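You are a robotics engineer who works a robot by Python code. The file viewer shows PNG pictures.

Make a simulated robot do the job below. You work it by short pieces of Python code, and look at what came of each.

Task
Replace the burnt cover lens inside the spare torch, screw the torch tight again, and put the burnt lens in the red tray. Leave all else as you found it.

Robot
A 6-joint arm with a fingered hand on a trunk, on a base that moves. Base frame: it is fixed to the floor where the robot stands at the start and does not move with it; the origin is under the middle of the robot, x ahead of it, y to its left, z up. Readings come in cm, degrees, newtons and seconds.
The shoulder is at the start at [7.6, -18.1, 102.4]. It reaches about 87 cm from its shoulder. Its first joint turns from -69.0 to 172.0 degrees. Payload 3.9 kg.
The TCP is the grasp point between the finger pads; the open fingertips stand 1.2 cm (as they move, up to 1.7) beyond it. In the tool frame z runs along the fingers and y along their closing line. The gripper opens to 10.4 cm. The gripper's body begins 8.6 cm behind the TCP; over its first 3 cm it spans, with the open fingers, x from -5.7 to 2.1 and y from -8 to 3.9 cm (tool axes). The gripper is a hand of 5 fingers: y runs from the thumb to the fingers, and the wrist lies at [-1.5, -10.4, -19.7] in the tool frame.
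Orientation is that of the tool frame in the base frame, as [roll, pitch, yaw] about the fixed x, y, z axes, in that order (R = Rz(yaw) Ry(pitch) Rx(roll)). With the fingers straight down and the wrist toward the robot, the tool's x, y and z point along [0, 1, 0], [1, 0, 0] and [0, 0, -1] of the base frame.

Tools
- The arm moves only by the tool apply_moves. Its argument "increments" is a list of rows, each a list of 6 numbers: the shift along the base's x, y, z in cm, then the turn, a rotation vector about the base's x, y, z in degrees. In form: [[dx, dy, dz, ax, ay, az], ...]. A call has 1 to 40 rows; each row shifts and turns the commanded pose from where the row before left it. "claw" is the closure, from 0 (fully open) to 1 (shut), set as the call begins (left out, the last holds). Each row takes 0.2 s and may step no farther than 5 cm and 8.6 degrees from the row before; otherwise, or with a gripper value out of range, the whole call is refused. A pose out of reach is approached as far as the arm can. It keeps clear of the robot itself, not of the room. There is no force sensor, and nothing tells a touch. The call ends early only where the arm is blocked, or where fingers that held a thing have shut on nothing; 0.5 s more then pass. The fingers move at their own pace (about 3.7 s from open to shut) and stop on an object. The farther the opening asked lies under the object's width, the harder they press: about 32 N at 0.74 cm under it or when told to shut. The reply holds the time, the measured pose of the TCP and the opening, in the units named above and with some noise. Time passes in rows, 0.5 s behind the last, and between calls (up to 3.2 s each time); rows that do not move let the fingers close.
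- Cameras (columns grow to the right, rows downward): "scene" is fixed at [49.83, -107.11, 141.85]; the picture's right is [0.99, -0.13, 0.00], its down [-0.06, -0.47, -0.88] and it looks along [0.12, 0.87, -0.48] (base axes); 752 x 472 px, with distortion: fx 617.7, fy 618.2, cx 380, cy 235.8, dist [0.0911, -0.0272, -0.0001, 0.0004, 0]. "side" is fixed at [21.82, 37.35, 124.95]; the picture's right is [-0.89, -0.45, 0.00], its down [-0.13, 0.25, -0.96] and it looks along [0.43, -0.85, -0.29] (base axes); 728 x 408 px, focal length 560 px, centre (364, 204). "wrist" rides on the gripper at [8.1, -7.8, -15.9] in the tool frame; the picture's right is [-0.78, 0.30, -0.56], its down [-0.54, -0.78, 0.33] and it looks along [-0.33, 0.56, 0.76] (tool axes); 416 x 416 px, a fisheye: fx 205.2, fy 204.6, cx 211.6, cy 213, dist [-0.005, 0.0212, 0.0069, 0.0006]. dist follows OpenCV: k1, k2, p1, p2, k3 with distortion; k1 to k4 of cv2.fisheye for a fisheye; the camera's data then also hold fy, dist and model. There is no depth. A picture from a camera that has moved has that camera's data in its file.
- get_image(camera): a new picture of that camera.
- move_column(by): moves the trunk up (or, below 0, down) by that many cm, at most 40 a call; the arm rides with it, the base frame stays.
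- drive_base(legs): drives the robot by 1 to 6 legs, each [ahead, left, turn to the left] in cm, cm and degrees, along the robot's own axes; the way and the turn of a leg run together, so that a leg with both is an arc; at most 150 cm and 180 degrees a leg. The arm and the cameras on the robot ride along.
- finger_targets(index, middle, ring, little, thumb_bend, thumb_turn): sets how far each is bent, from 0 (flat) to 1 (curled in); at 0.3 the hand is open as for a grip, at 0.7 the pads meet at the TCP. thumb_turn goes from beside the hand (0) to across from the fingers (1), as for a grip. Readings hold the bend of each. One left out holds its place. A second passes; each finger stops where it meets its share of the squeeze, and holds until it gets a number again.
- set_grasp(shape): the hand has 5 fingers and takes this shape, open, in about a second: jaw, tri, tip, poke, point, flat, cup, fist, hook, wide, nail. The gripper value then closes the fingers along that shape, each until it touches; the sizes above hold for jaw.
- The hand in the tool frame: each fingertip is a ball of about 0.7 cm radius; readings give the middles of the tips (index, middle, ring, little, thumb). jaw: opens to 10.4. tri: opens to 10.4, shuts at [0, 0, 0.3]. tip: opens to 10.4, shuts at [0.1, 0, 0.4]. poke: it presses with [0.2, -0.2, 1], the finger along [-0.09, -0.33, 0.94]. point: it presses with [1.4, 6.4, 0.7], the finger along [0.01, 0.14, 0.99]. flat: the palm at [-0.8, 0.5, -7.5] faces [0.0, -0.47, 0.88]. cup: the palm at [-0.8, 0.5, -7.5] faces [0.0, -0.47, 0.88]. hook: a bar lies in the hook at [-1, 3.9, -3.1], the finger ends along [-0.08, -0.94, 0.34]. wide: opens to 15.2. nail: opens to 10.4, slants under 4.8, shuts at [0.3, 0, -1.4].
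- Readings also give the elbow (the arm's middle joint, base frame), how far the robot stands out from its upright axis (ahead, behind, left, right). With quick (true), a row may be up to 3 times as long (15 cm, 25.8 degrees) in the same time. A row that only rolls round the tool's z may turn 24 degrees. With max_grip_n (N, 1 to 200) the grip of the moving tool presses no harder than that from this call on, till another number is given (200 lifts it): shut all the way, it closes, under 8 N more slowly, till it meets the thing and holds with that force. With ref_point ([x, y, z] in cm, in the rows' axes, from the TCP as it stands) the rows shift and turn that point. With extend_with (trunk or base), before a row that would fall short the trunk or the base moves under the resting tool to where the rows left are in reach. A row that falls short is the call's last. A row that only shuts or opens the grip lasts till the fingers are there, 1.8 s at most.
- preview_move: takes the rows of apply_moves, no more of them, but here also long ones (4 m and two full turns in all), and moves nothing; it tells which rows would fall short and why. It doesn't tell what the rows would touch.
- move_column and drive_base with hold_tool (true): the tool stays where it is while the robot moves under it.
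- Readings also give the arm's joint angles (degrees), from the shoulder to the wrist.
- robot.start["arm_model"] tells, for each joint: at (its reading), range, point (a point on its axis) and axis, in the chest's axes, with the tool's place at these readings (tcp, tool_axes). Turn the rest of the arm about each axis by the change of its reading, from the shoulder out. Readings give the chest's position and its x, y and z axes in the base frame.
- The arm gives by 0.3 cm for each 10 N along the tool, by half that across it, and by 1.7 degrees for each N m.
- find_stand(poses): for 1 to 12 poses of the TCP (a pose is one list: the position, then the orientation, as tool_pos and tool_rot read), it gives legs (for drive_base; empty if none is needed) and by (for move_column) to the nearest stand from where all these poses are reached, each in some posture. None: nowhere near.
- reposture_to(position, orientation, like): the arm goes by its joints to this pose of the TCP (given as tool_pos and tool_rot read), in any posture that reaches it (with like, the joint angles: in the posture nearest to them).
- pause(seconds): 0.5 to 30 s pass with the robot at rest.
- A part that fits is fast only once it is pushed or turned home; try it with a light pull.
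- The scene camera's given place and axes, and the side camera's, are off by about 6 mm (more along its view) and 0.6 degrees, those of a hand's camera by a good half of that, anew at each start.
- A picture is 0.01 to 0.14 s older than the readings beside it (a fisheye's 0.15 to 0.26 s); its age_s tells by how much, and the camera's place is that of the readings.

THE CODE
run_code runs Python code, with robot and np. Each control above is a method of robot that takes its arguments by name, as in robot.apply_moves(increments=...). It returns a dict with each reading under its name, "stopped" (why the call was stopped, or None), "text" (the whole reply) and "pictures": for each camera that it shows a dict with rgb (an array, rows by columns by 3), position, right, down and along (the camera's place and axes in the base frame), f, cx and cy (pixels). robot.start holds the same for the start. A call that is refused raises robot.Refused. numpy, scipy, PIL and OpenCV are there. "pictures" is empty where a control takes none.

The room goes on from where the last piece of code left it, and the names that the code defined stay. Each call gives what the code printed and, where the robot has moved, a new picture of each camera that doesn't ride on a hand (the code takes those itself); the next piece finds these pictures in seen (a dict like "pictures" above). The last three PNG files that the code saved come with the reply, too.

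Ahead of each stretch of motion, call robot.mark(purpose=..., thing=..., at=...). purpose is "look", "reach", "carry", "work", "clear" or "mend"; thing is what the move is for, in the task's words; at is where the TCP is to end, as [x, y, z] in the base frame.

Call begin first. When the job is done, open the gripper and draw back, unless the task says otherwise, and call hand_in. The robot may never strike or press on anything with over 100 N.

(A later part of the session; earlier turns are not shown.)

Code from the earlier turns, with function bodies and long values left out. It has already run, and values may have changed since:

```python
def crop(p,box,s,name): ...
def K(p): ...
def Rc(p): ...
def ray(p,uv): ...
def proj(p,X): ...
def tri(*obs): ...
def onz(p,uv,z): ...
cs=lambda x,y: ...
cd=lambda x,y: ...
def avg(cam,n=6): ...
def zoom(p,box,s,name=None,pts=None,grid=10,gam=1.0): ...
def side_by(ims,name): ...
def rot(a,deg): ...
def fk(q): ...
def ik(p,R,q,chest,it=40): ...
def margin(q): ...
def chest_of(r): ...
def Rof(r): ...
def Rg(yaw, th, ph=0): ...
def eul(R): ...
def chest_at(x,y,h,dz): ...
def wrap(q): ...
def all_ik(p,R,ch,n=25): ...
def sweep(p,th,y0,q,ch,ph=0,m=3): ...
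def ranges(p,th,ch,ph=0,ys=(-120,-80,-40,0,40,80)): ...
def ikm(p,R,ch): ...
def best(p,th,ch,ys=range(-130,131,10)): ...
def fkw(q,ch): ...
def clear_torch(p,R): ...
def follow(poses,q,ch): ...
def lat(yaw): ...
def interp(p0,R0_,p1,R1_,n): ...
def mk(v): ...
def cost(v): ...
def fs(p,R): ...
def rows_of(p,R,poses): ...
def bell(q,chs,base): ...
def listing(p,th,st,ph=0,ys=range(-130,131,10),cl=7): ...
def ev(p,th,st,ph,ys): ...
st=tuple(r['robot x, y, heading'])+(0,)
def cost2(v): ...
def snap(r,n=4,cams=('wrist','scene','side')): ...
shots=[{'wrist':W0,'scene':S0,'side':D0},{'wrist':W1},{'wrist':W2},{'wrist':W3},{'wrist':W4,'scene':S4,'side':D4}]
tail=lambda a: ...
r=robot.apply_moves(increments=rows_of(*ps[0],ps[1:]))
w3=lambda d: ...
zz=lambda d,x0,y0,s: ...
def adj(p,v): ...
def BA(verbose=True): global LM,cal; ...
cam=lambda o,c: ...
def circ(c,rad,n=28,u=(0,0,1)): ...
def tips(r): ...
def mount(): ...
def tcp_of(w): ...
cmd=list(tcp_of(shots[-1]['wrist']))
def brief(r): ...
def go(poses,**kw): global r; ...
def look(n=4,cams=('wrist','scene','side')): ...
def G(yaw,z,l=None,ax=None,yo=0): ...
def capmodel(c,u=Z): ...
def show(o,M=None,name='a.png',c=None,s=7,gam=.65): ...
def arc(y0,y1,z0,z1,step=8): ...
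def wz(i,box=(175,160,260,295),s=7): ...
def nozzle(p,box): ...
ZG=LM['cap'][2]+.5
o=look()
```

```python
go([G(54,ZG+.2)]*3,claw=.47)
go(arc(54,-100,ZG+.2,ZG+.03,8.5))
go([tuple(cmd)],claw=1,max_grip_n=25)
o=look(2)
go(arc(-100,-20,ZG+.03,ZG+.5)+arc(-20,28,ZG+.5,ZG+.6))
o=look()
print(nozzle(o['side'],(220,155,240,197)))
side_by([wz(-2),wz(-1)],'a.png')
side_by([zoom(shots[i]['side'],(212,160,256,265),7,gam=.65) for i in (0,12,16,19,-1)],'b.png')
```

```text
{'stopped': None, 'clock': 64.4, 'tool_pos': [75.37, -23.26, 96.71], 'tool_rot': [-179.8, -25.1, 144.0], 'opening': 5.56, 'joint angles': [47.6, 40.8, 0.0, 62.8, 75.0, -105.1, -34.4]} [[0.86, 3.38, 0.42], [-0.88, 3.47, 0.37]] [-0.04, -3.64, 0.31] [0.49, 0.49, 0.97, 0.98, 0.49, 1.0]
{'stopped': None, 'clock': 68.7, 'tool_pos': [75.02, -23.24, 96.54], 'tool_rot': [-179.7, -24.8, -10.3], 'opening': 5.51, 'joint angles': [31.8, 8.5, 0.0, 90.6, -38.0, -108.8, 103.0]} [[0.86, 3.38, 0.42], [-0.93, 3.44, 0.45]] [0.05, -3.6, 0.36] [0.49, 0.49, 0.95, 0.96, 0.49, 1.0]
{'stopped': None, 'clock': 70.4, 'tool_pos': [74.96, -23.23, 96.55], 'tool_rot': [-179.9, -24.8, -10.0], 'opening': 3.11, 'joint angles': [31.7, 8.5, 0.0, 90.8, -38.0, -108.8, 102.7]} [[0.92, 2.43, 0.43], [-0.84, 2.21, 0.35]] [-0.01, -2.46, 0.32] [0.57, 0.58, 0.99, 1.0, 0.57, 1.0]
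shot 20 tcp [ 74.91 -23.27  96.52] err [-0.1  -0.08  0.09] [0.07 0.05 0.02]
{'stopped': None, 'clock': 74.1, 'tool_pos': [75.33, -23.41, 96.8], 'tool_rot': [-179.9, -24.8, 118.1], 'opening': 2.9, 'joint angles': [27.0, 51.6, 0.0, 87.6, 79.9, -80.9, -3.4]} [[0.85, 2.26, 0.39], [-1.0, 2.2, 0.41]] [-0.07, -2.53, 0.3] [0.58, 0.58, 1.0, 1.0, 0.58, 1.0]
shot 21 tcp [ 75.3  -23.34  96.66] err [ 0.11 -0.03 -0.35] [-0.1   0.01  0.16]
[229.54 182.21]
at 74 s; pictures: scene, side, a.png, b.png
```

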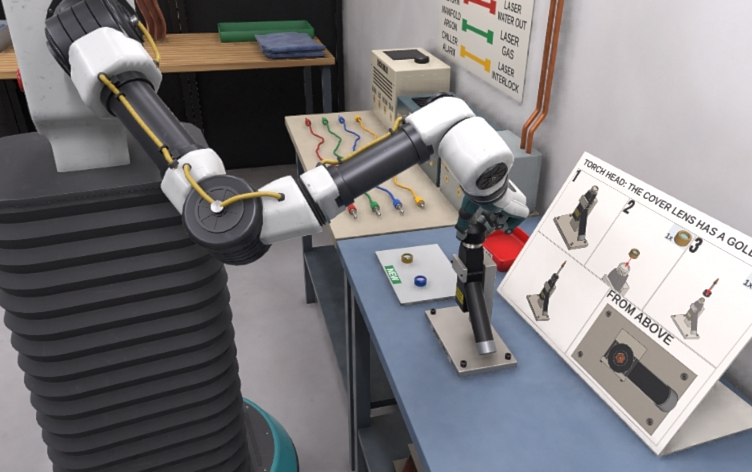

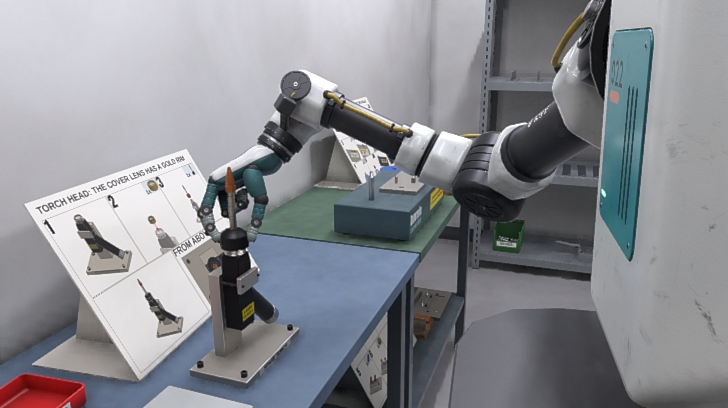

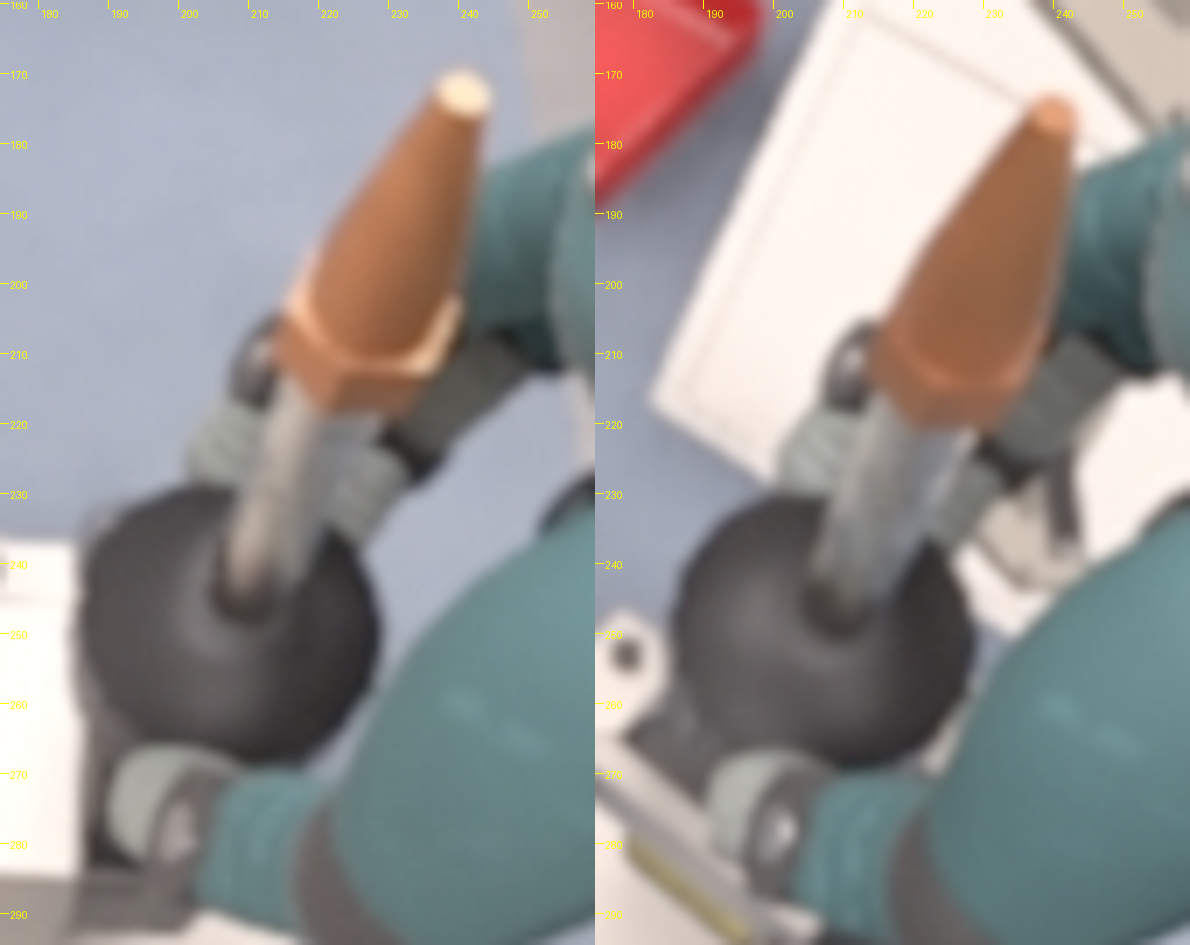

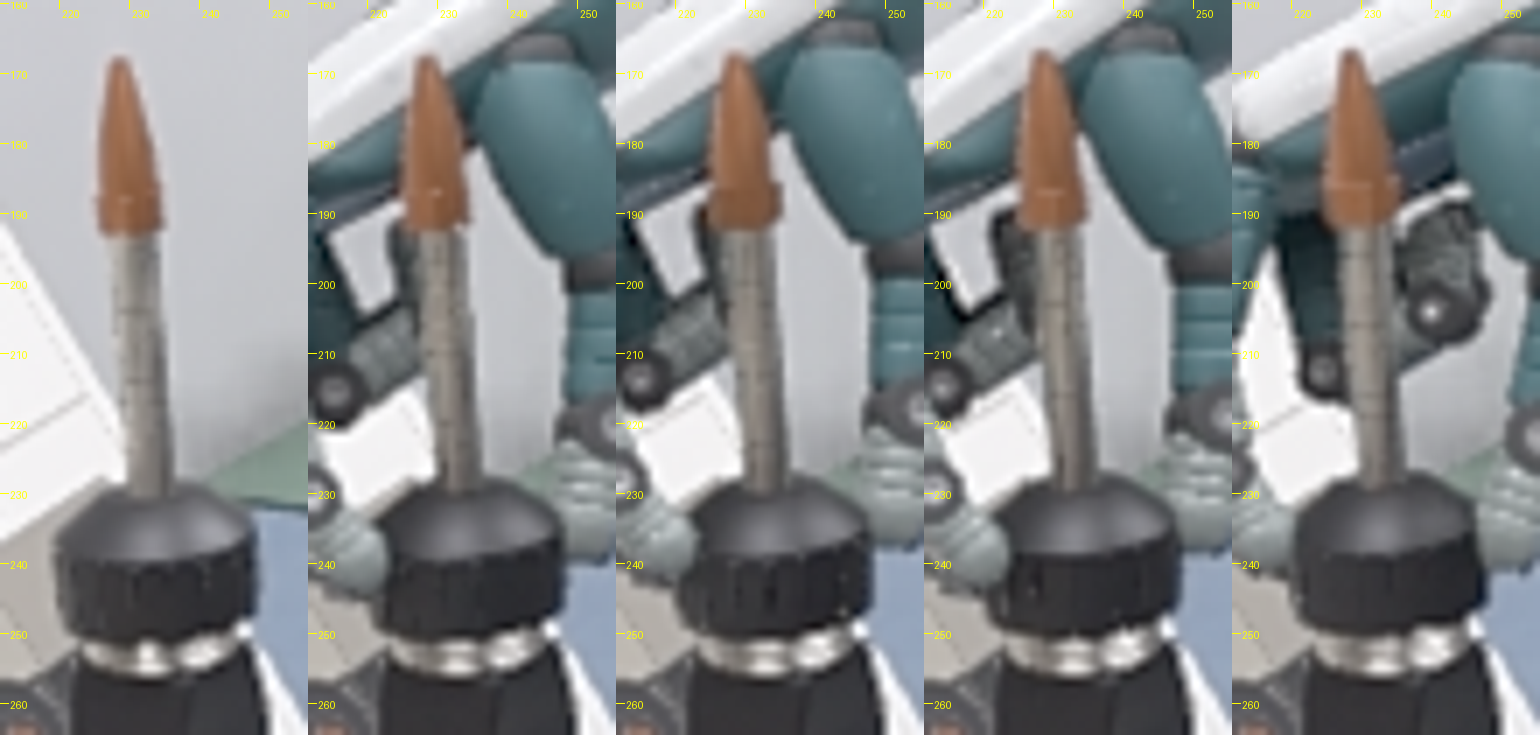

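```python
def ringh(p,x0,x1,y0,y1):
    a=(p['rgb'][y0:y1,x0:x1].mean(2)/255).mean(1);b=a-np.median(np.r_[a[:3],a[-3:]]);ys=np.arange(y0,y1)
    f=np.linspace(y0,y1-1,400);v=np.interp(f,ys,b);m=f[v>.5*v.max()];return np.array([m[0],m[-1]])
def nozb(p,x0,x1,y0,y1):
    a=p['rgb'][y0:y1,x0:x1].mean(1);b=(a[:,0]-a[:,2])/(a[:,0]+a[:,2]);f=np.linspace(y0,y1-1,800);v=np.interp(f,np.arange(y0,y1),b);m=f[v>.5*np.percentile(v,80)];return np.array([m[0],m[-1]])
for i,an in [(0,0),(4,0),(6,0),(9,25),(10,147),(11,147),(12,299),(13,299),(14,299),(15,379),(16,451),(17,451),(18,551),(19,605),(20,605),(21,733)]:
    s=shots[i];print(i,an,ringh(s['side'],227,241,245,262),ringh(s['scene'],466,476,239,253),nozb(s['side'],227,231,160,198))
side_by([zoom(shots[i]['side'],(218,240,252,262),9,gam=.65) for i in (0,12,16,19,21)],'b.png')
```

```text
0 0 [251.7  255.55] [244.96 247.73] [169.82 192.83]
4 0 [251.74 255.55] [245.03 247.73] [169.86 192.83]
6 0 [251.98 255.59] [245.06 247.76] [169.86 192.83]
9 25 [251.78 255.39] [244.9 247.6] [180.84 196.86]
10 147 [251.42 255.55] [244.99 247.67] [169.68 192.74]
Traceback (most recent call last):
  File "code50", line 8, in <module>
    s=shots[i];print(i,an,ringh(s['side'],227,241,245,262),ringh(s['scene'],466,476,239,253),nozb(s['side'],227,231,160,198))
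                                                                                             ~~~~^^^^^^^^^^^^^^^^^^^^^^^^^^^
  File "code50", line 6, in nozb
    a=p['rgb'][y0:y1,x0:x1].mean(1);b=(a[:,0]-a[:,2])/(a[:,0]+a[:,2]);f=np.linspace(y0,y1-1,800);v=np.interp(f,np.arange(y0,y1),b);m=f[v>.5*np.percentile(v,80)];return np.array([m[0],m[-1]])
                                                                                                                                                                                  ~^^^
IndexError: index 0 is out of bounds for axis 0 with size 0
at 74 s; pictures: none, as the robot has not moved
```

```python
for i,an in [(0,0),(10,147),(11,147),(12,299),(13,299),(14,299),(15,379),(16,451),(17,451),(18,551),(19,605),(20,605),(21,733)]:
    s=shots[i];print(i,an,ringh(s['side'],227,241,245,262),ringh(s['scene'],466,476,239,253),nozb(s['side'],227,231,160,198) if i not in(11,14,17,20) else '',nozzle(s['scene'],(468,160,486,196)) if i in(0,11,14,17,20) else '')
side_by([zoom(shots[i]['side'],(218,240,252,262),9,gam=.65) for i in (0,12,16,19,21)],'b.png')
```

```text
0 0 [251.7  255.55] [244.96 247.73] [169.82 192.83] [476.66 181.6 ]
10 147 [251.42 255.55] [244.99 247.67] [169.68 192.74] 
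11 147 [245.   255.27] [245.09 247.63]  [476.79 181.48]
12 299 [251.14 255.55] [244.77 247.63] [169.4 192.6] 
13 299 [251.18 255.55] [244.73 247.6 ] [169.35 192.55] 
14 299 [251.3  255.39] [244.64 247.6 ]  [476.76 181.01]
15 379 [251.1  255.55] [244.38 247.57] [169.26 192.  ] 
16 451 [251.02 255.55] [244.38 247.7 ] [168.61 192.32] 
17 451 [251.22 255.35] [244.57 247.57]  [476.8 181. ]
18 551 [250.89 255.55] [244.05 247.67] [169.26 191.58] 
19 605 [250.81 255.55] [244.02 247.63] [168.47 192.28] 
20 605 [250.81 255.39] [244.47 247.6 ]  [476.88 180.6 ]
21 733 [250.49 255.55] [243.89 247.67] [168.98 191.86]
at 74 s; pictures: b.png
```

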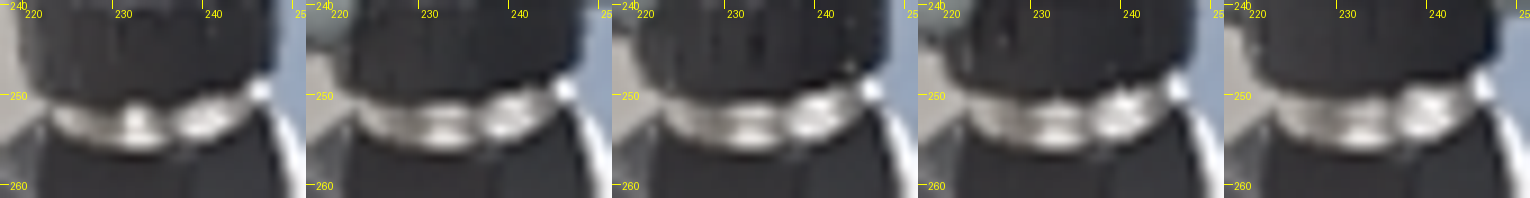

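```python
go(arc(28,55,ZG+.6,ZG+.62))
o=look();e=ringh(o['side'],227,241,243,262);print(e)
if e[0]>249.8:
    go([G(55,ZG+.25)]*3,claw=.47)
    go(arc(55,-100,ZG+.25,ZG+.05,8.5))
    go([tuple(cmd)],claw=1,max_grip_n=25)
    o=look(2)
    go(arc(-100,-20,ZG+.05,ZG+.55))
    o=look();e=ringh(o['side'],227,241,243,262);print(e)
    if e[0]>249.7:
        go(arc(-20,55,ZG+.55,ZG+.68))
        o=look();e=ringh(o['side'],227,241,243,262);print(e)
side_by([wz(-2),wz(-1)],'a.png')
side_by([zoom(shots[i]['side'],(212,160,256,265),7,gam=.65) for i in (0,19,21,-2,-1)],'b.png')
```

```text
{'stopped': None, 'clock': 75.3, 'tool_pos': [75.38, -23.33, 96.87], 'tool_rot': [179.8, -24.7, 145.0], 'opening': 2.77, 'joint angles': [47.3, 41.0, 0.0, 63.5, 75.6, -105.3, -34.7]} [[0.89, 2.15, 0.44], [-1.0, 2.2, 0.41]] [-0.07, -2.53, 0.3] [0.58, 0.58, 1.0, 1.0, 0.58, 1.0]
shot 22 tcp [ 75.28 -23.2   96.87] err [ 0.05  0.07 -0.16] [ 0.07 -0.38 -0.04]
[250.49 255.54]
{'stopped': None, 'clock': 77.0, 'tool_pos': [75.25, -23.26, 96.87], 'tool_rot': [-179.8, -24.8, 144.6], 'opening': 5.56, 'joint angles': [47.6, 40.9, 0.0, 63.0, 75.2, -105.5, -34.8]} [[0.86, 3.54, 0.32], [-0.9, 3.39, 0.43]] [0.01, -3.62, 0.26] [0.48, 0.49, 0.95, 0.96, 0.49, 1.0]
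{'stopped': None, 'clock': 81.2, 'tool_pos': [75.03, -23.23, 96.69], 'tool_rot': [-179.7, -24.9, -10.3], 'opening': 5.56, 'joint angles': [31.8, 8.5, 0.0, 90.9, -38.0, -109.0, 102.9]} [[0.86, 3.54, 0.32], [-0.9, 3.39, 0.43]] [0.01, -3.62, 0.26] [0.48, 0.49, 0.95, 0.96, 0.49, 1.0]
{'stopped': None, 'clock': 82.9, 'tool_pos': [75.01, -23.27, 96.68], 'tool_rot': [-179.8, -24.8, -9.9], 'opening': 3.16, 'joint angles': [31.8, 8.6, 0.0, 90.9, -37.9, -108.9, 102.6]} [[0.92, 2.38, 0.44], [-0.99, 2.43, 0.41]] [0.04, -2.53, 0.33] [0.57, 0.58, 0.99, 1.0, 0.57, 1.0]
shot 23 tcp [ 74.9  -23.25  96.62] err [-0.12 -0.07  0.16] [0.19 0.15 0.1 ]
{'stopped': None, 'clock': 85.4, 'tool_pos': [75.07, -23.5, 96.73], 'tool_rot': [-179.6, -24.7, 69.7], 'opening': 2.99, 'joint angles': [7.1, 53.1, 0.0, 112.9, 38.9, -68.9, 62.7]} [[0.92, 2.38, 0.44], [-0.99, 2.43, 0.41]] [-0.24, -2.51, 0.25] [0.57, 0.57, 1.0, 1.0, 0.58, 1.0]
shot 24 tcp [ 75.12 -23.53  96.73] err [ 0.03 -0.22 -0.23] [-0.01  0.44 -0.09]
[250.53 255.54]
{'stopped': None, 'clock': 87.8, 'tool_pos': [75.51, -23.46, 96.93], 'tool_rot': [-180.0, -24.8, 145.0], 'opening': 2.99, 'joint angles': [47.4, 41.2, 0.0, 63.4, 75.7, -105.6, -34.8]} [[0.79, 2.38, 0.34], [-0.99, 2.33, 0.44]] [0.04, -2.54, 0.27] [0.57, 0.58, 1.0, 1.0, 0.57, 1.0]
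shot 25 tcp [ 75.35 -23.28  96.81] err [ 0.12 -0.01 -0.28] [-0.04 -0.15  0.02]
[250.26 255.54]
at 88 s; pictures: scene, side, a.png, b.png
```

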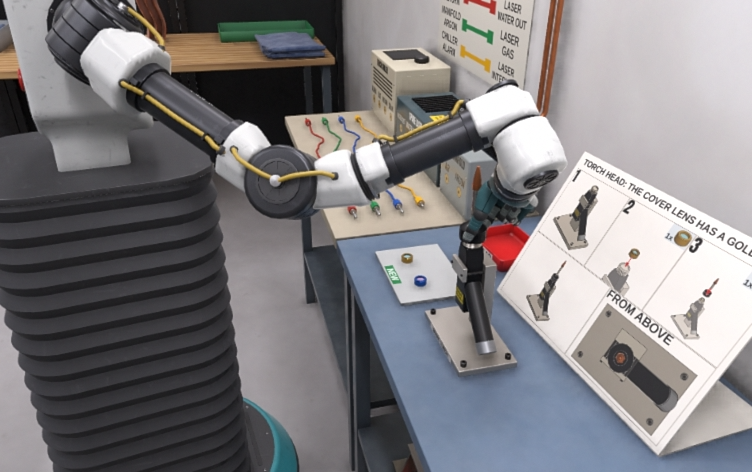

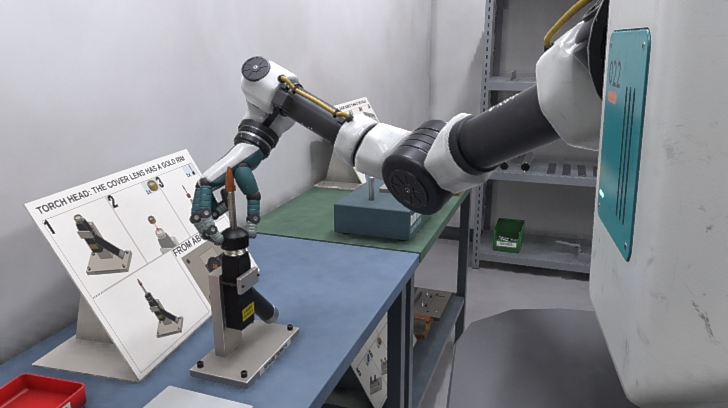

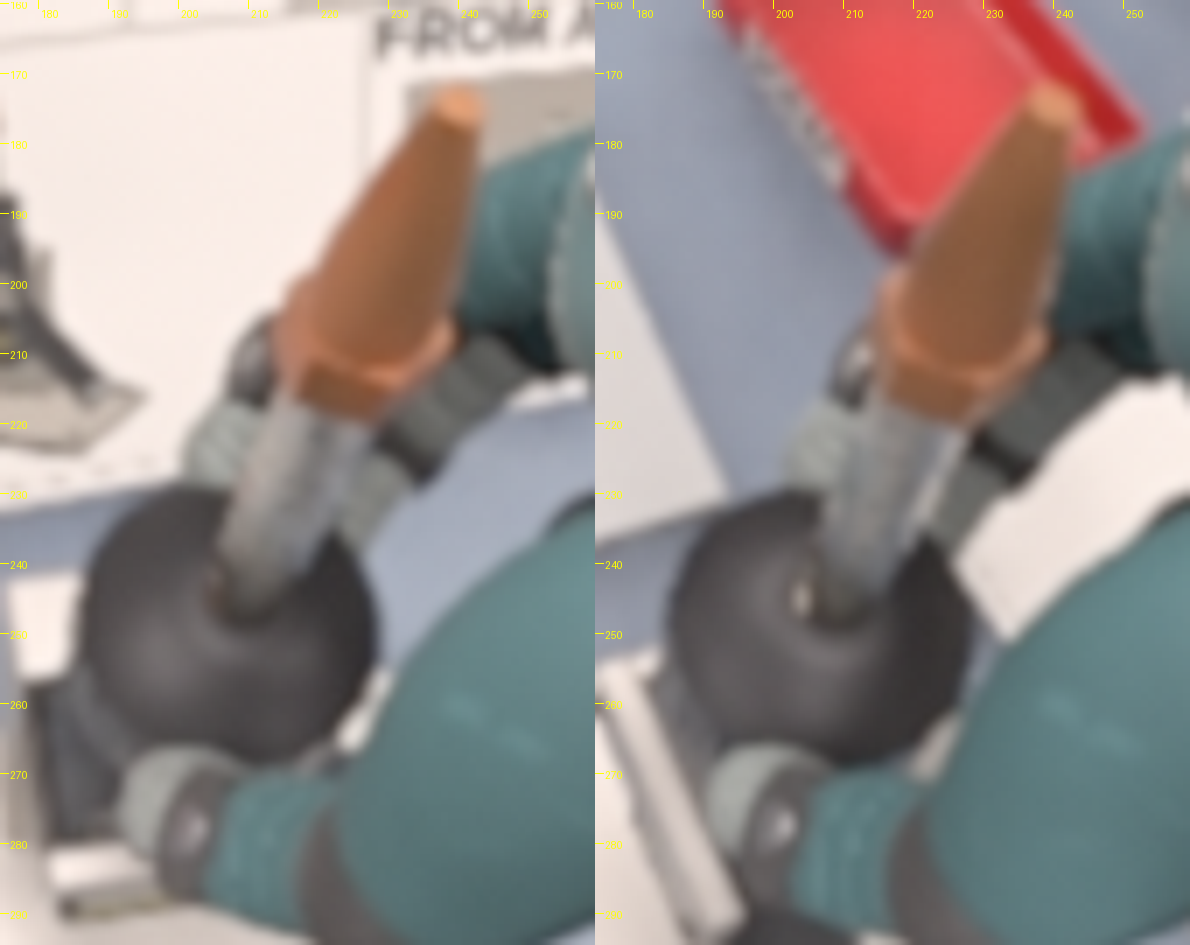

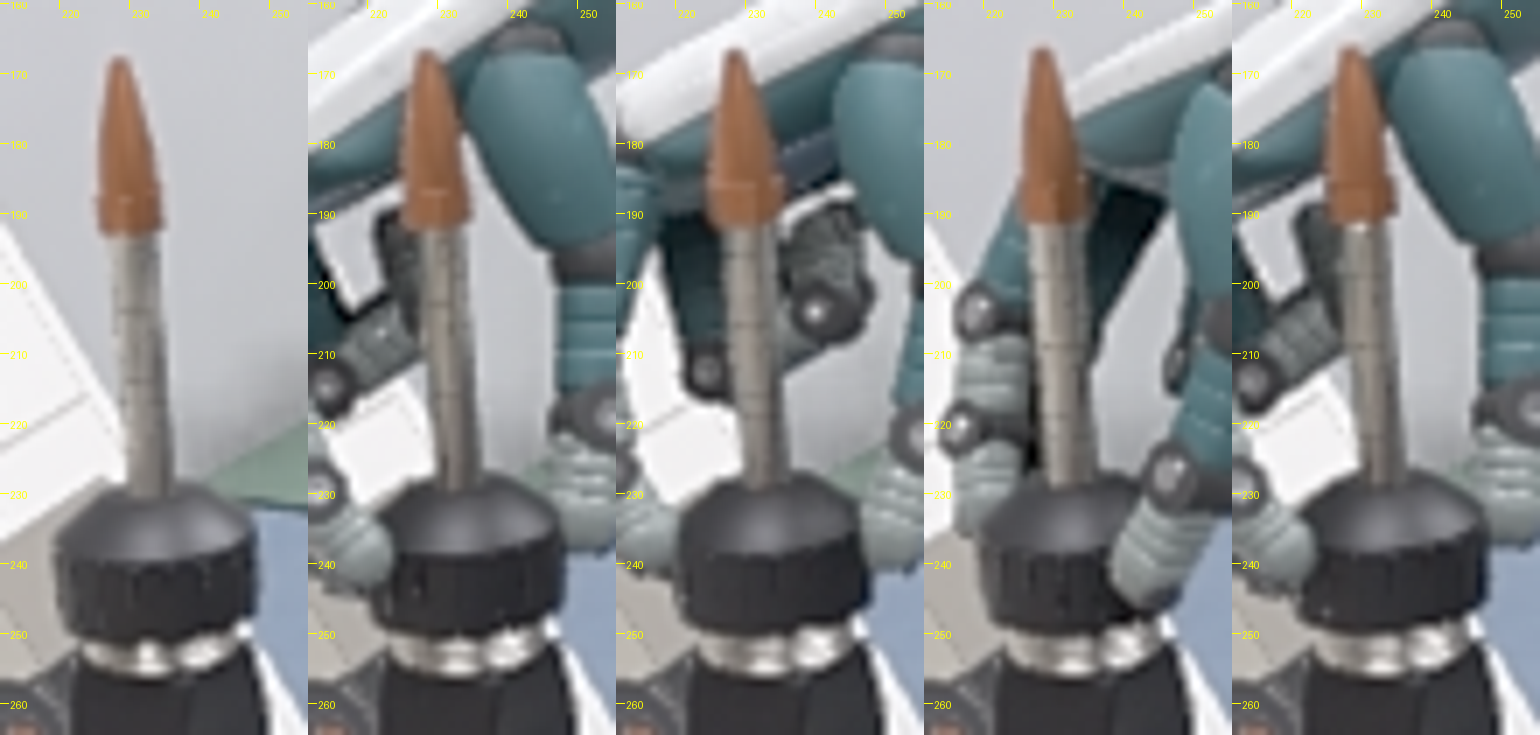

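```python
turned=915;free=False
def popped(o):
    e=ringh(o['side'],227,241,243,262)[0];ex=251.7-.00157*turned;print('turned',turned,'edge',round(e,2),'thread',round(ex,2));return e<ex-.6
for k in range(2):
    zb=ZG+turned/3600-.17
    go([G(55,zb+.2)]*3,claw=.47)
    go(arc(55,-100,zb+.2,zb,8.5))
    go([tuple(cmd)],claw=1,max_grip_n=25)
    o=look(2)
    go(arc(-100,-20,zb,zb+.55));turned+=80;yaw=-20
    o=look()
    if popped(o):break
    go(arc(-20,55,zb+.55,zb+.68));turned+=75;yaw=55
    o=look()
    if popped(o):break
side_by([wz(-2),wz(-1)],'a.png')
side_by([zoom(shots[i]['side'],(212,160,256,265),7,gam=.65) for i in (0,25,-3,-2,-1)],'b.png')
```

```text
{'stopped': None, 'clock': 88.9, 'tool_pos': [75.35, -23.26, 96.87], 'tool_rot': [-179.8, -25.0, 145.0], 'opening': 5.51, 'joint angles': [48.1, 40.7, 0.0, 62.2, 74.9, -105.9, -35.2]} [[0.78, 3.44, 0.45], [-0.89, 3.58, 0.41]] [-0.01, -3.59, 0.25] [0.49, 0.48, 0.98, 0.98, 0.5, 1.0]
{'stopped': None, 'clock': 93.1, 'tool_pos': [75.01, -23.21, 96.69], 'tool_rot': [-179.9, -24.9, -10.2], 'opening': 5.54, 'joint angles': [31.8, 8.6, 0.0, 90.9, -37.9, -109.0, 102.8]} [[0.8, 3.4, 0.37], [-0.89, 3.58, 0.41]] [-0.01, -3.59, 0.25] [0.49, 0.49, 0.95, 0.96, 0.49, 1.0]
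{'stopped': None, 'clock': 94.6, 'tool_pos': [74.97, -23.17, 96.61], 'tool_rot': [-179.8, -24.9, -10.0], 'opening': 3.23, 'joint angles': [31.8, 8.6, 0.0, 91.0, -37.9, -108.9, 102.7]} [[1.01, 2.35, 0.33], [-0.92, 2.45, 0.18]] [-0.01, -2.51, 0.27] [0.57, 0.58, 0.98, 1.0, 0.56, 1.0]
shot 26 tcp [ 74.89 -23.23  96.63] err [-0.12 -0.05  0.14] [0.15 0.09 0.1 ]
{'stopped': None, 'clock': 97.0, 'tool_pos': [75.08, -23.37, 96.86], 'tool_rot': [-179.5, -24.9, 69.4], 'opening': 3.01, 'joint angles': [7.0, 53.1, 0.0, 113.0, 38.8, -68.8, 63.1]} [[1.01, 2.35, 0.33], [-0.97, 2.42, 0.36]] [-0.01, -2.49, 0.29] [0.57, 0.57, 1.0, 1.0, 0.58, 1.0]
shot 27 tcp [ 75.09 -23.51  96.76] err [-0.01 -0.2  -0.28] [ 0.04  0.34 -0.31]
turned 995 edge 250.44 thread 250.14
{'stopped': None, 'clock': 99.5, 'tool_pos': [75.33, -23.38, 96.75], 'tool_rot': [179.9, -24.8, 144.9], 'opening': 3.01, 'joint angles': [47.2, 41.2, 0.0, 63.7, 75.9, -105.4, -34.6]} [[0.85, 2.45, 0.38], [-0.97, 2.42, 0.36]] [0.04, -2.48, 0.26] [0.57, 0.57, 1.0, 1.0, 0.56, 1.0]
shot 28 tcp [ 75.25 -23.35  96.77] err [ 0.02 -0.08 -0.4 ] [-0.   -0.2  -0.09]
turned 1070 edge 250.08 thread 250.02
{'stopped': None, 'clock': 100.5, 'tool_pos': [75.26, -23.25, 96.96], 'tool_rot': [179.9, -24.9, 144.9], 'opening': 5.45, 'joint angles': [47.9, 40.9, 0.0, 62.5, 75.3, -105.6, -35.1]} [[0.83, 3.55, 0.36], [-0.94, 3.51, 0.39]] [0.05, -3.6, 0.3] [0.48, 0.48, 0.98, 0.99, 0.5, 1.0]
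{'stopped': None, 'clock': 104.7, 'tool_pos': [75.03, -23.17, 96.73], 'tool_rot': [-179.6, -25.1, -10.6], 'opening': 5.6, 'joint angles': [31.8, 8.5, 0.0, 91.1, -38.0, -109.0, 103.0]} [[0.83, 3.55, 0.36], [-0.94, 3.51, 0.39]] [0.05, -3.6, 0.3] [0.48, 0.48, 0.95, 0.96, 0.48, 1.0]
{'stopped': None, 'clock': 106.2, 'tool_pos': [74.95, -23.24, 96.67], 'tool_rot': [-179.8, -25.0, -10.3], 'opening': 3.16, 'joint angles': [31.7, 8.6, 0.0, 91.1, -38.0, -109.0, 102.8]} [[0.85, 2.37, 0.36], [-0.99, 2.22, 0.28]] [0.13, -2.45, 0.38] [0.57, 0.58, 0.98, 0.99, 0.56, 1.0]
shot 29 tcp [ 74.84 -23.19  96.58] err [-0.18 -0.01  0.05] [ 0.29 -0.01 -0.13]
{'stopped': None, 'clock': 108.6, 'tool_pos': [75.16, -23.4, 96.67], 'tool_rot': [-179.8, -24.6, 69.8], 'opening': 2.98, 'joint angles': [7.0, 53.0, 0.0, 113.1, 38.6, -68.9, 62.8]} [[0.85, 2.37, 0.36], [-0.93, 2.43, 0.49]] [-0.16, -2.51, 0.3] [0.57, 0.57, 1.0, 1.0, 0.58, 1.0]
shot 30 tcp [ 75.02 -23.33  96.86] err [-0.08 -0.02 -0.23] [-0.21  0.24 -0.12]
turned 1150 edge 250.04 thread 249.89
{'stopped': None, 'clock': 111.0, 'tool_pos': [75.44, -23.5, 96.91], 'tool_rot': [179.8, -24.7, 144.9], 'opening': 2.86, 'joint angles': [47.3, 41.2, 0.0, 63.6, 75.8, -105.5, -34.7]} [[0.82, 2.34, 0.36], [-1.01, 2.31, 0.45]] [0.0, -2.65, 0.31] [0.57, 0.58, 1.0, 1.0, 0.56, 1.0]
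shot 31 tcp [ 75.37 -23.35  96.98] err [ 0.13 -0.08 -0.23] [ 0.02 -0.3  -0.01]
turned 1225 edge 249.81 thread 249.78
at 111 s; pictures: scene, side, a.png, b.png
```

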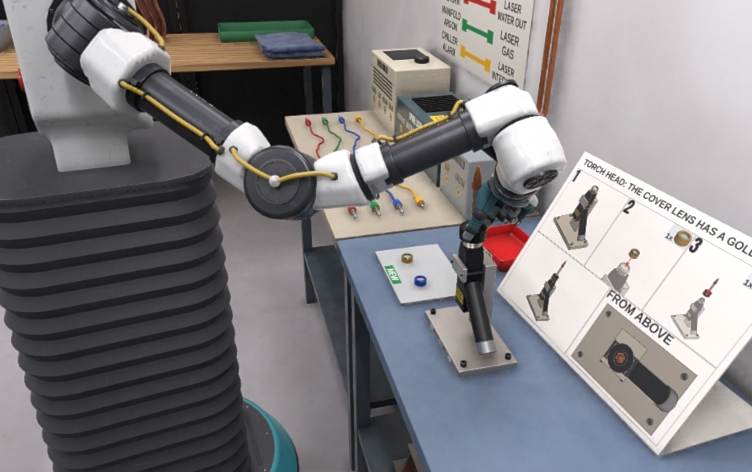

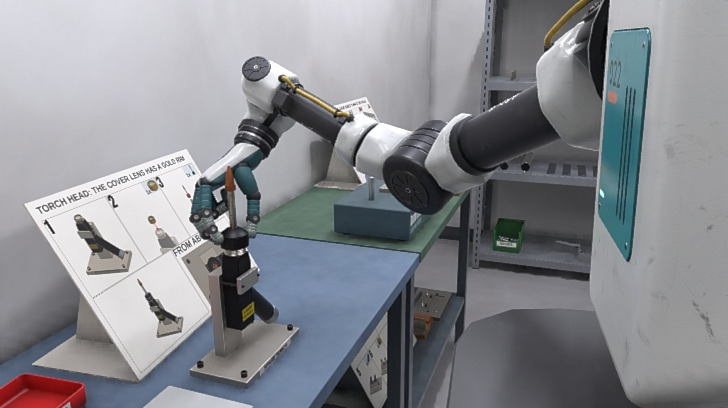

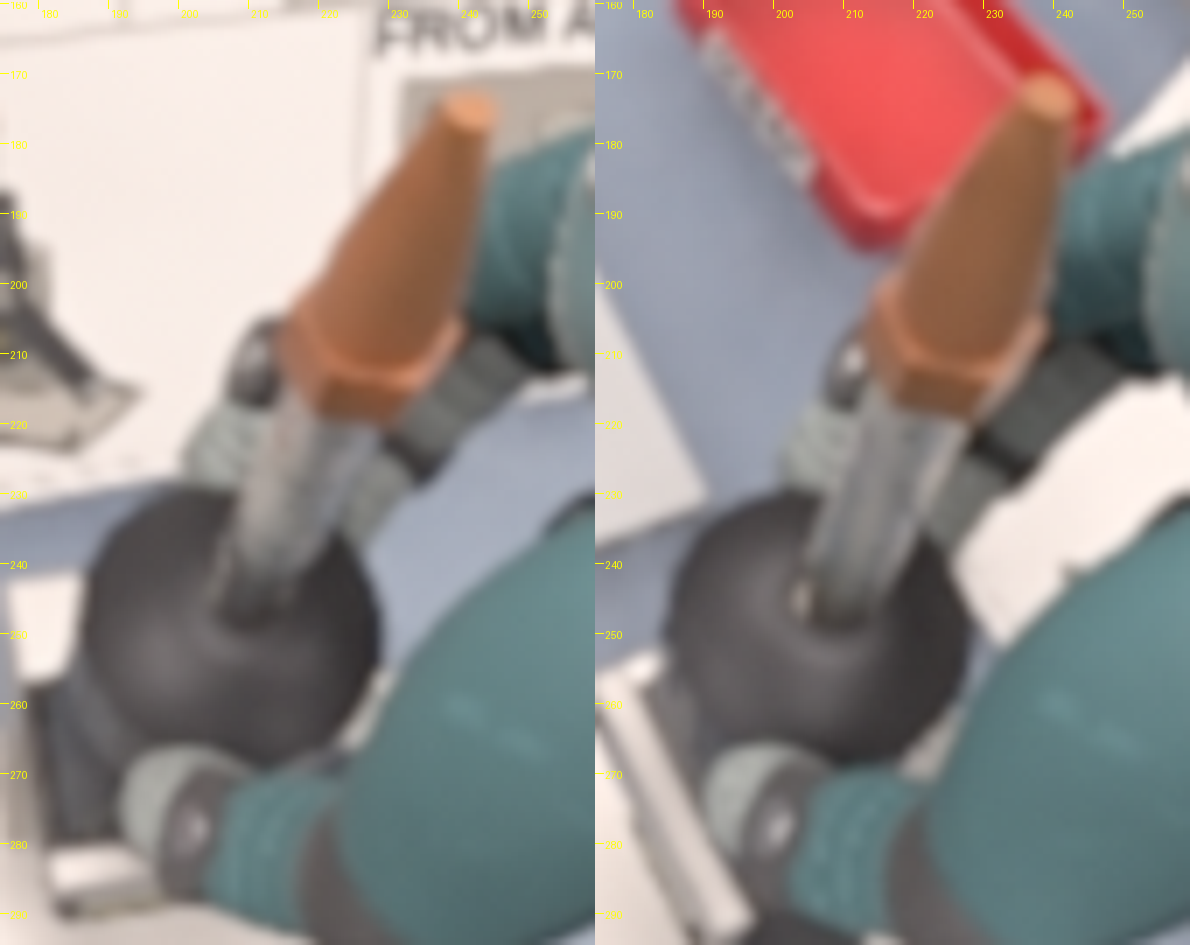

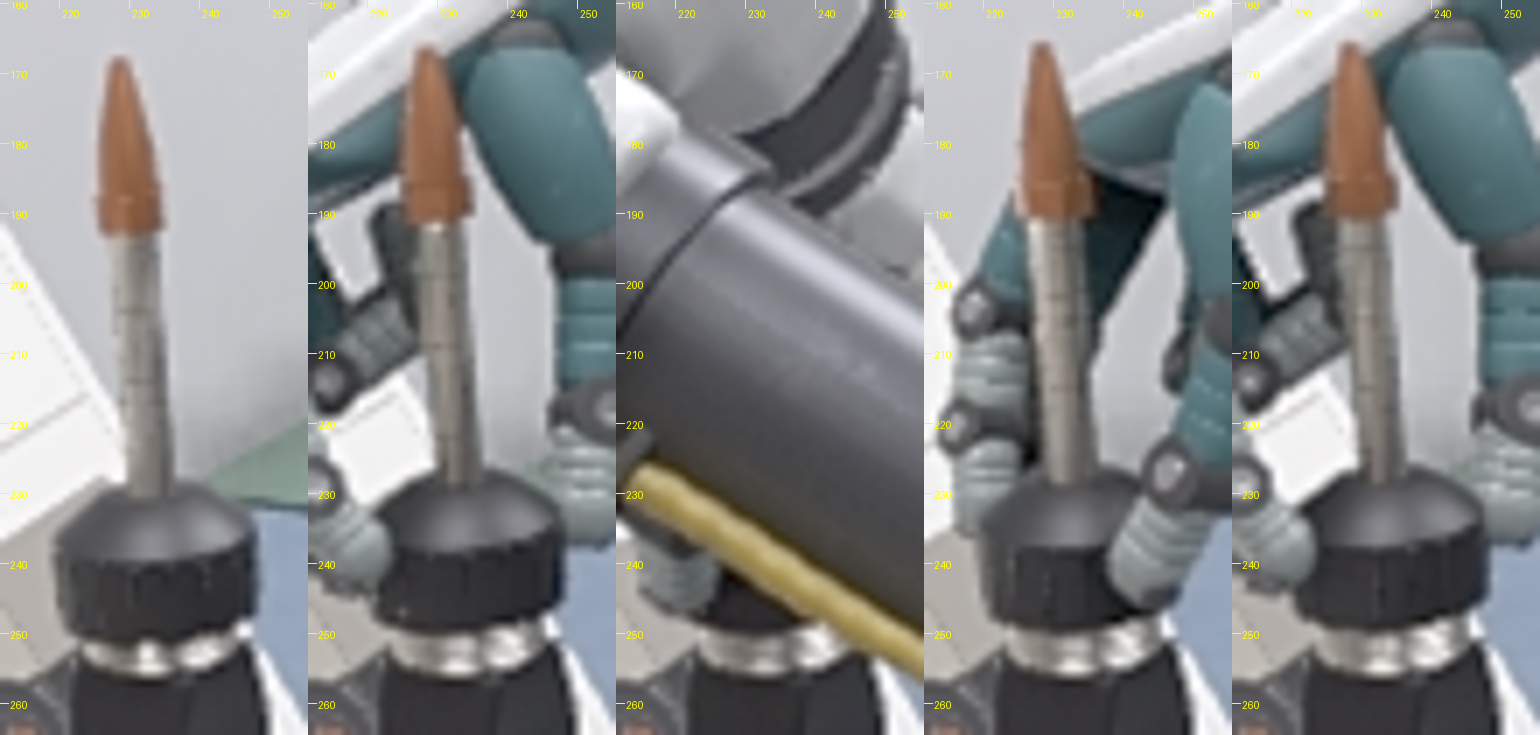

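```python
def brief(r):
    print(r['stopped'],r['clock'],r['tool_pos'],r['tool_rot'],'open',r['opening'],r['fingertips'][:2],r['fingertips'][4])
    known=('clock','tool_','opening','shape','bend','fingertips','joint','elbow','trunk','robot x','stands','chest')
    for l in r['text'].split('\n'):
        if not l.startswith(known):print('  !!',l)
def unscrew(n):
    global turned,o,zb
    for k in range(n):
        zb=ZG+turned/3600-.17
        go([G(55,zb+.2)]*3,claw=.47)
        go(arc(55,-100,zb+.2,zb,8.5))
        go([tuple(cmd)],claw=1,max_grip_n=25)
        go(arc(-100,-15,zb,zb+.55,8.5)+arc(-15,55,zb+.55,zb+.7));turned+=155
        o=look()
        if popped(o):return True
print(unscrew(2))
side_by([wz(-2),wz(-1)],'a.png')
side_by([zoom(shots[i]['side'],(212,155,256,265),7,gam=.65) for i in (0,25,-3,-2,-1)],'b.png')
```

```text
None 112.0 [75.28, -23.3, 96.88] [-179.8, -24.9, 144.9] open 5.51 [[0.81, 3.52, 0.36], [-0.86, 3.56, 0.48]] [0.03, -3.67, 0.29]
None 116.3 [75.02, -23.11, 96.78] [180.0, -25.0, -10.2] open 5.51 [[0.81, 3.36, 0.38], [-0.94, 3.55, 0.39]] [0.0, -3.57, 0.31]
None 118.5 [75.13, -23.27, 96.75] [-179.9, -24.8, -10.2] open 3.54 [[0.88, 2.49, 0.45], [-1.01, 2.45, 0.29]] [-0.02, -2.48, 0.35]
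None 122.9 [75.38, -23.2, 96.9] [179.8, -24.8, 144.9] open 3.03 [[0.91, 2.31, 0.35], [-1.03, 2.26, 0.25]] [-0.31, -2.45, 0.39]
shot 32 tcp [ 75.41 -23.27  96.98] err [ 0.17 -0.   -0.3 ] [ 0.28 -0.38 -0.14]
turned 1380 edge 249.63 thread 249.53
None 124.7 [75.34, -23.34, 97.07] [179.9, -24.9, 144.8] open 5.46 [[0.88, 3.48, 0.37], [-0.95, 3.5, 0.44]] [-0.07, -3.59, 0.32]
None 129.1 [75.09, -23.21, 96.84] [-179.7, -24.8, -10.1] open 5.45 [[0.88, 3.48, 0.37], [-0.95, 3.5, 0.44]] [-0.07, -3.59, 0.32]
None 130.6 [75.04, -23.32, 96.85] [-179.7, -24.8, -10.3] open 3.31 [[0.85, 2.43, 0.39], [-0.92, 2.31, 0.43]] [-0.02, -2.57, 0.28]
None 134.8 [75.24, -23.25, 97.49] [-180.0, -24.9, 144.9] open 3.21 [[0.85, 2.43, 0.39], [-0.88, 2.3, 0.3]] [-0.05, -2.51, 0.15]
shot 33 tcp [ 75.31 -23.21  97.4 ] err [0.08 0.06 0.07] [ 0.05 -0.14  0.01]
turned 1535 edge 246.7 thread 249.29
True
at 135 s; pictures: scene, side, a.png, b.png
```

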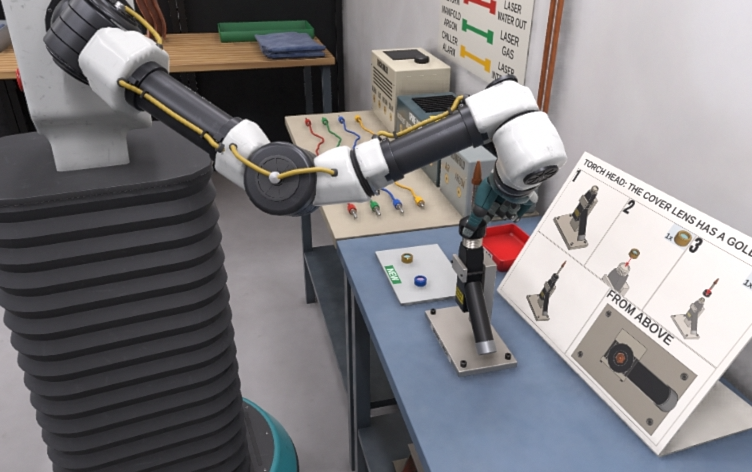

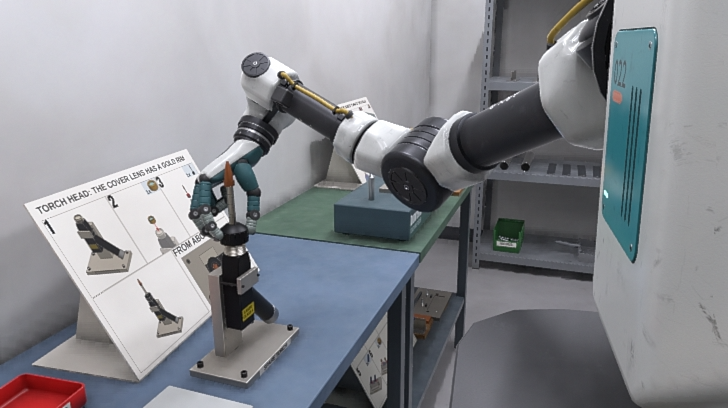

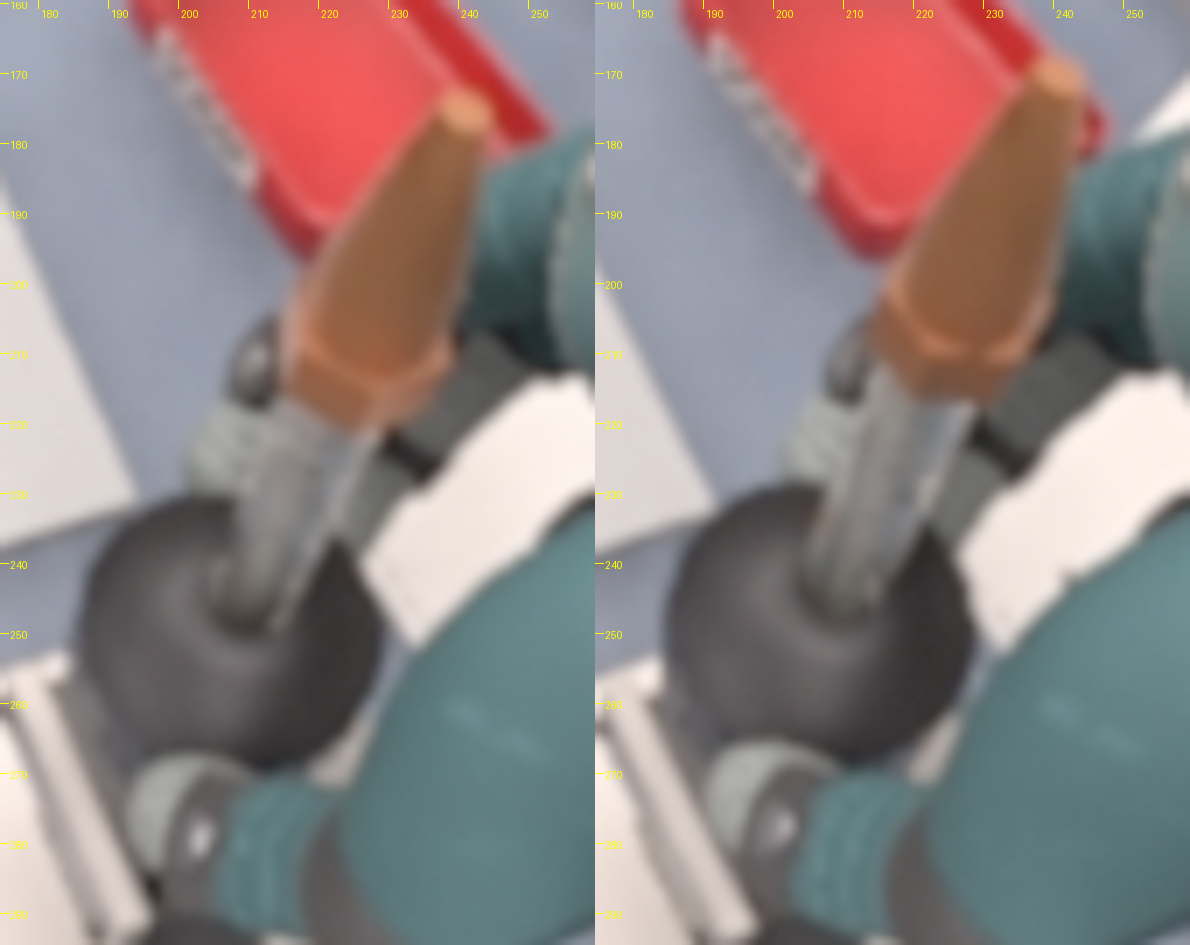

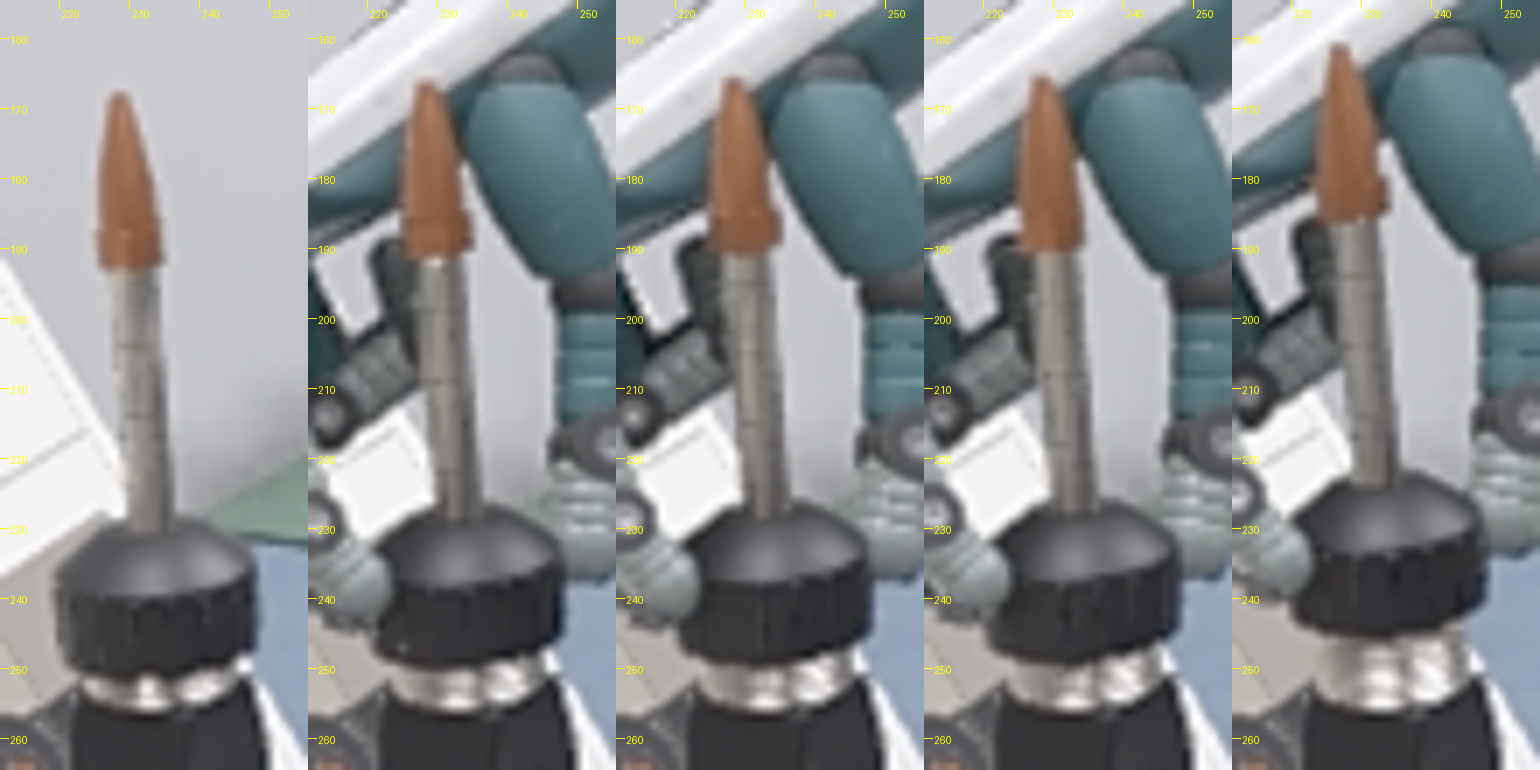

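```python
PARK=np.array([72.,-43.])
robot.mark(purpose='carry',thing='nozzle cap of the spare torch',at=[72.,-43.,78.0])
z0=cmd[0][2]
go([G(55,z0+d) for d in(.4,.9,1.5,2.2,3.0,3.8)])
o=look()
side_by([zoom(o['scene'],(445,140,505,270),9,gam=.65),zoom(o['side'],(205,135,265,265),9,gam=.65),wz(-1)],'a.png')
ch=chest_of(r)
def det(q):
    x,Rx,P_,A_=fk(q);return np.linalg.det(np.vstack([np.cross(A_,x-P_).T/30,A_.T]))
def check(ps,q=None):
    Q=follow(ps,np.array(r['joint angles']) if q is None else q,ch)
    for (p,R),q in zip(ps,Q):print(p.round(1),q.round(),round(det(q),2),round(bell(q,ch,st),1))
    return Q
for pk in ((72,-43),(69,-41),(67,-38),(78,-44)):
    print(pk,[(y,q.round()[[1,3,5,6]].tolist(),round(det(q),2)) for y in range(-100,21,20) for q in [ikm(*G(y,78,ax=pk),ch)] if q is not None])
```

```text
None 136.3 [75.22, -23.33, 101.26] [-179.9, -24.8, 144.7] open 3.14 [[0.85, 2.43, 0.39], [-0.88, 2.3, 0.3]] [-0.1, -2.48, 0.17]
shot 34 tcp [ 75.1  -23.19 101.24] err [-0.14  0.08  0.12] [-0.1  -0.17 -0.2 ]
(72, -43) [(-100, [32.0, 73.0, -76.0, 122.0], np.float64(-1.13)), (-80, [38.0, 80.0, -62.0, 111.0], np.float64(-0.88)), (-60, [46.0, 82.0, -46.0, 96.0], np.float64(-0.62)), (-40, [52.0, 79.0, -32.0, 68.0], np.float64(-0.45)), (-20, [57.0, 72.0, -33.0, 19.0], np.float64(-0.41)), (0, [54.0, 49.0, -54.0, -26.0], np.float64(-0.47))]
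(69, -41) [(-100, [31.0, 82.0, -81.0, 125.0], np.float64(-1.09)), (-80, [39.0, 89.0, -66.0, 115.0], np.float64(-0.82)), (-60, [48.0, 90.0, -48.0, 105.0], np.float64(-0.55)), (-40, [55.0, 87.0, -30.0, 83.0], np.float64(-0.36)), (-20, [61.0, 83.0, -25.0, 34.0], np.float64(-0.29)), (0, [60.0, 67.0, -44.0, -16.0], np.float64(-0.46)), (20, [52.0, 38.0, -72.0, -48.0], np.float64(-0.36))]
(67, -38) [(-100, [28.0, 89.0, -84.0, 126.0], np.float64(-1.07)), (-80, [36.0, 95.0, -70.0, 117.0], np.float64(-0.8)), (-60, [46.0, 96.0, -51.0, 109.0], np.float64(-0.54)), (-40, [55.0, 94.0, -32.0, 93.0], np.float64(-0.33)), (-20, [61.0, 90.0, -21.0, 52.0], np.float64(-0.24)), (0, [64.0, 79.0, -34.0, -7.0], np.float64(-0.34)), (20, [57.0, 61.0, -61.0, -37.0], np.float64(-0.61))]
(78, -44) [(-100, [29.0, 51.0, -67.0, 118.0], np.float64(-1.05)), (-80, [34.0, 62.0, -57.0, 102.0], np.float64(-0.92)), (-60, [40.0, 65.0, -44.0, 81.0], np.float64(-0.71)), (-40, [45.0, 62.0, -37.0, 47.0], np.float64(-0.57)), (-20, [48.0, 47.0, -43.0, -1.0], np.float64(-0.43))]
at 136 s; pictures: scene, side, a.png
```

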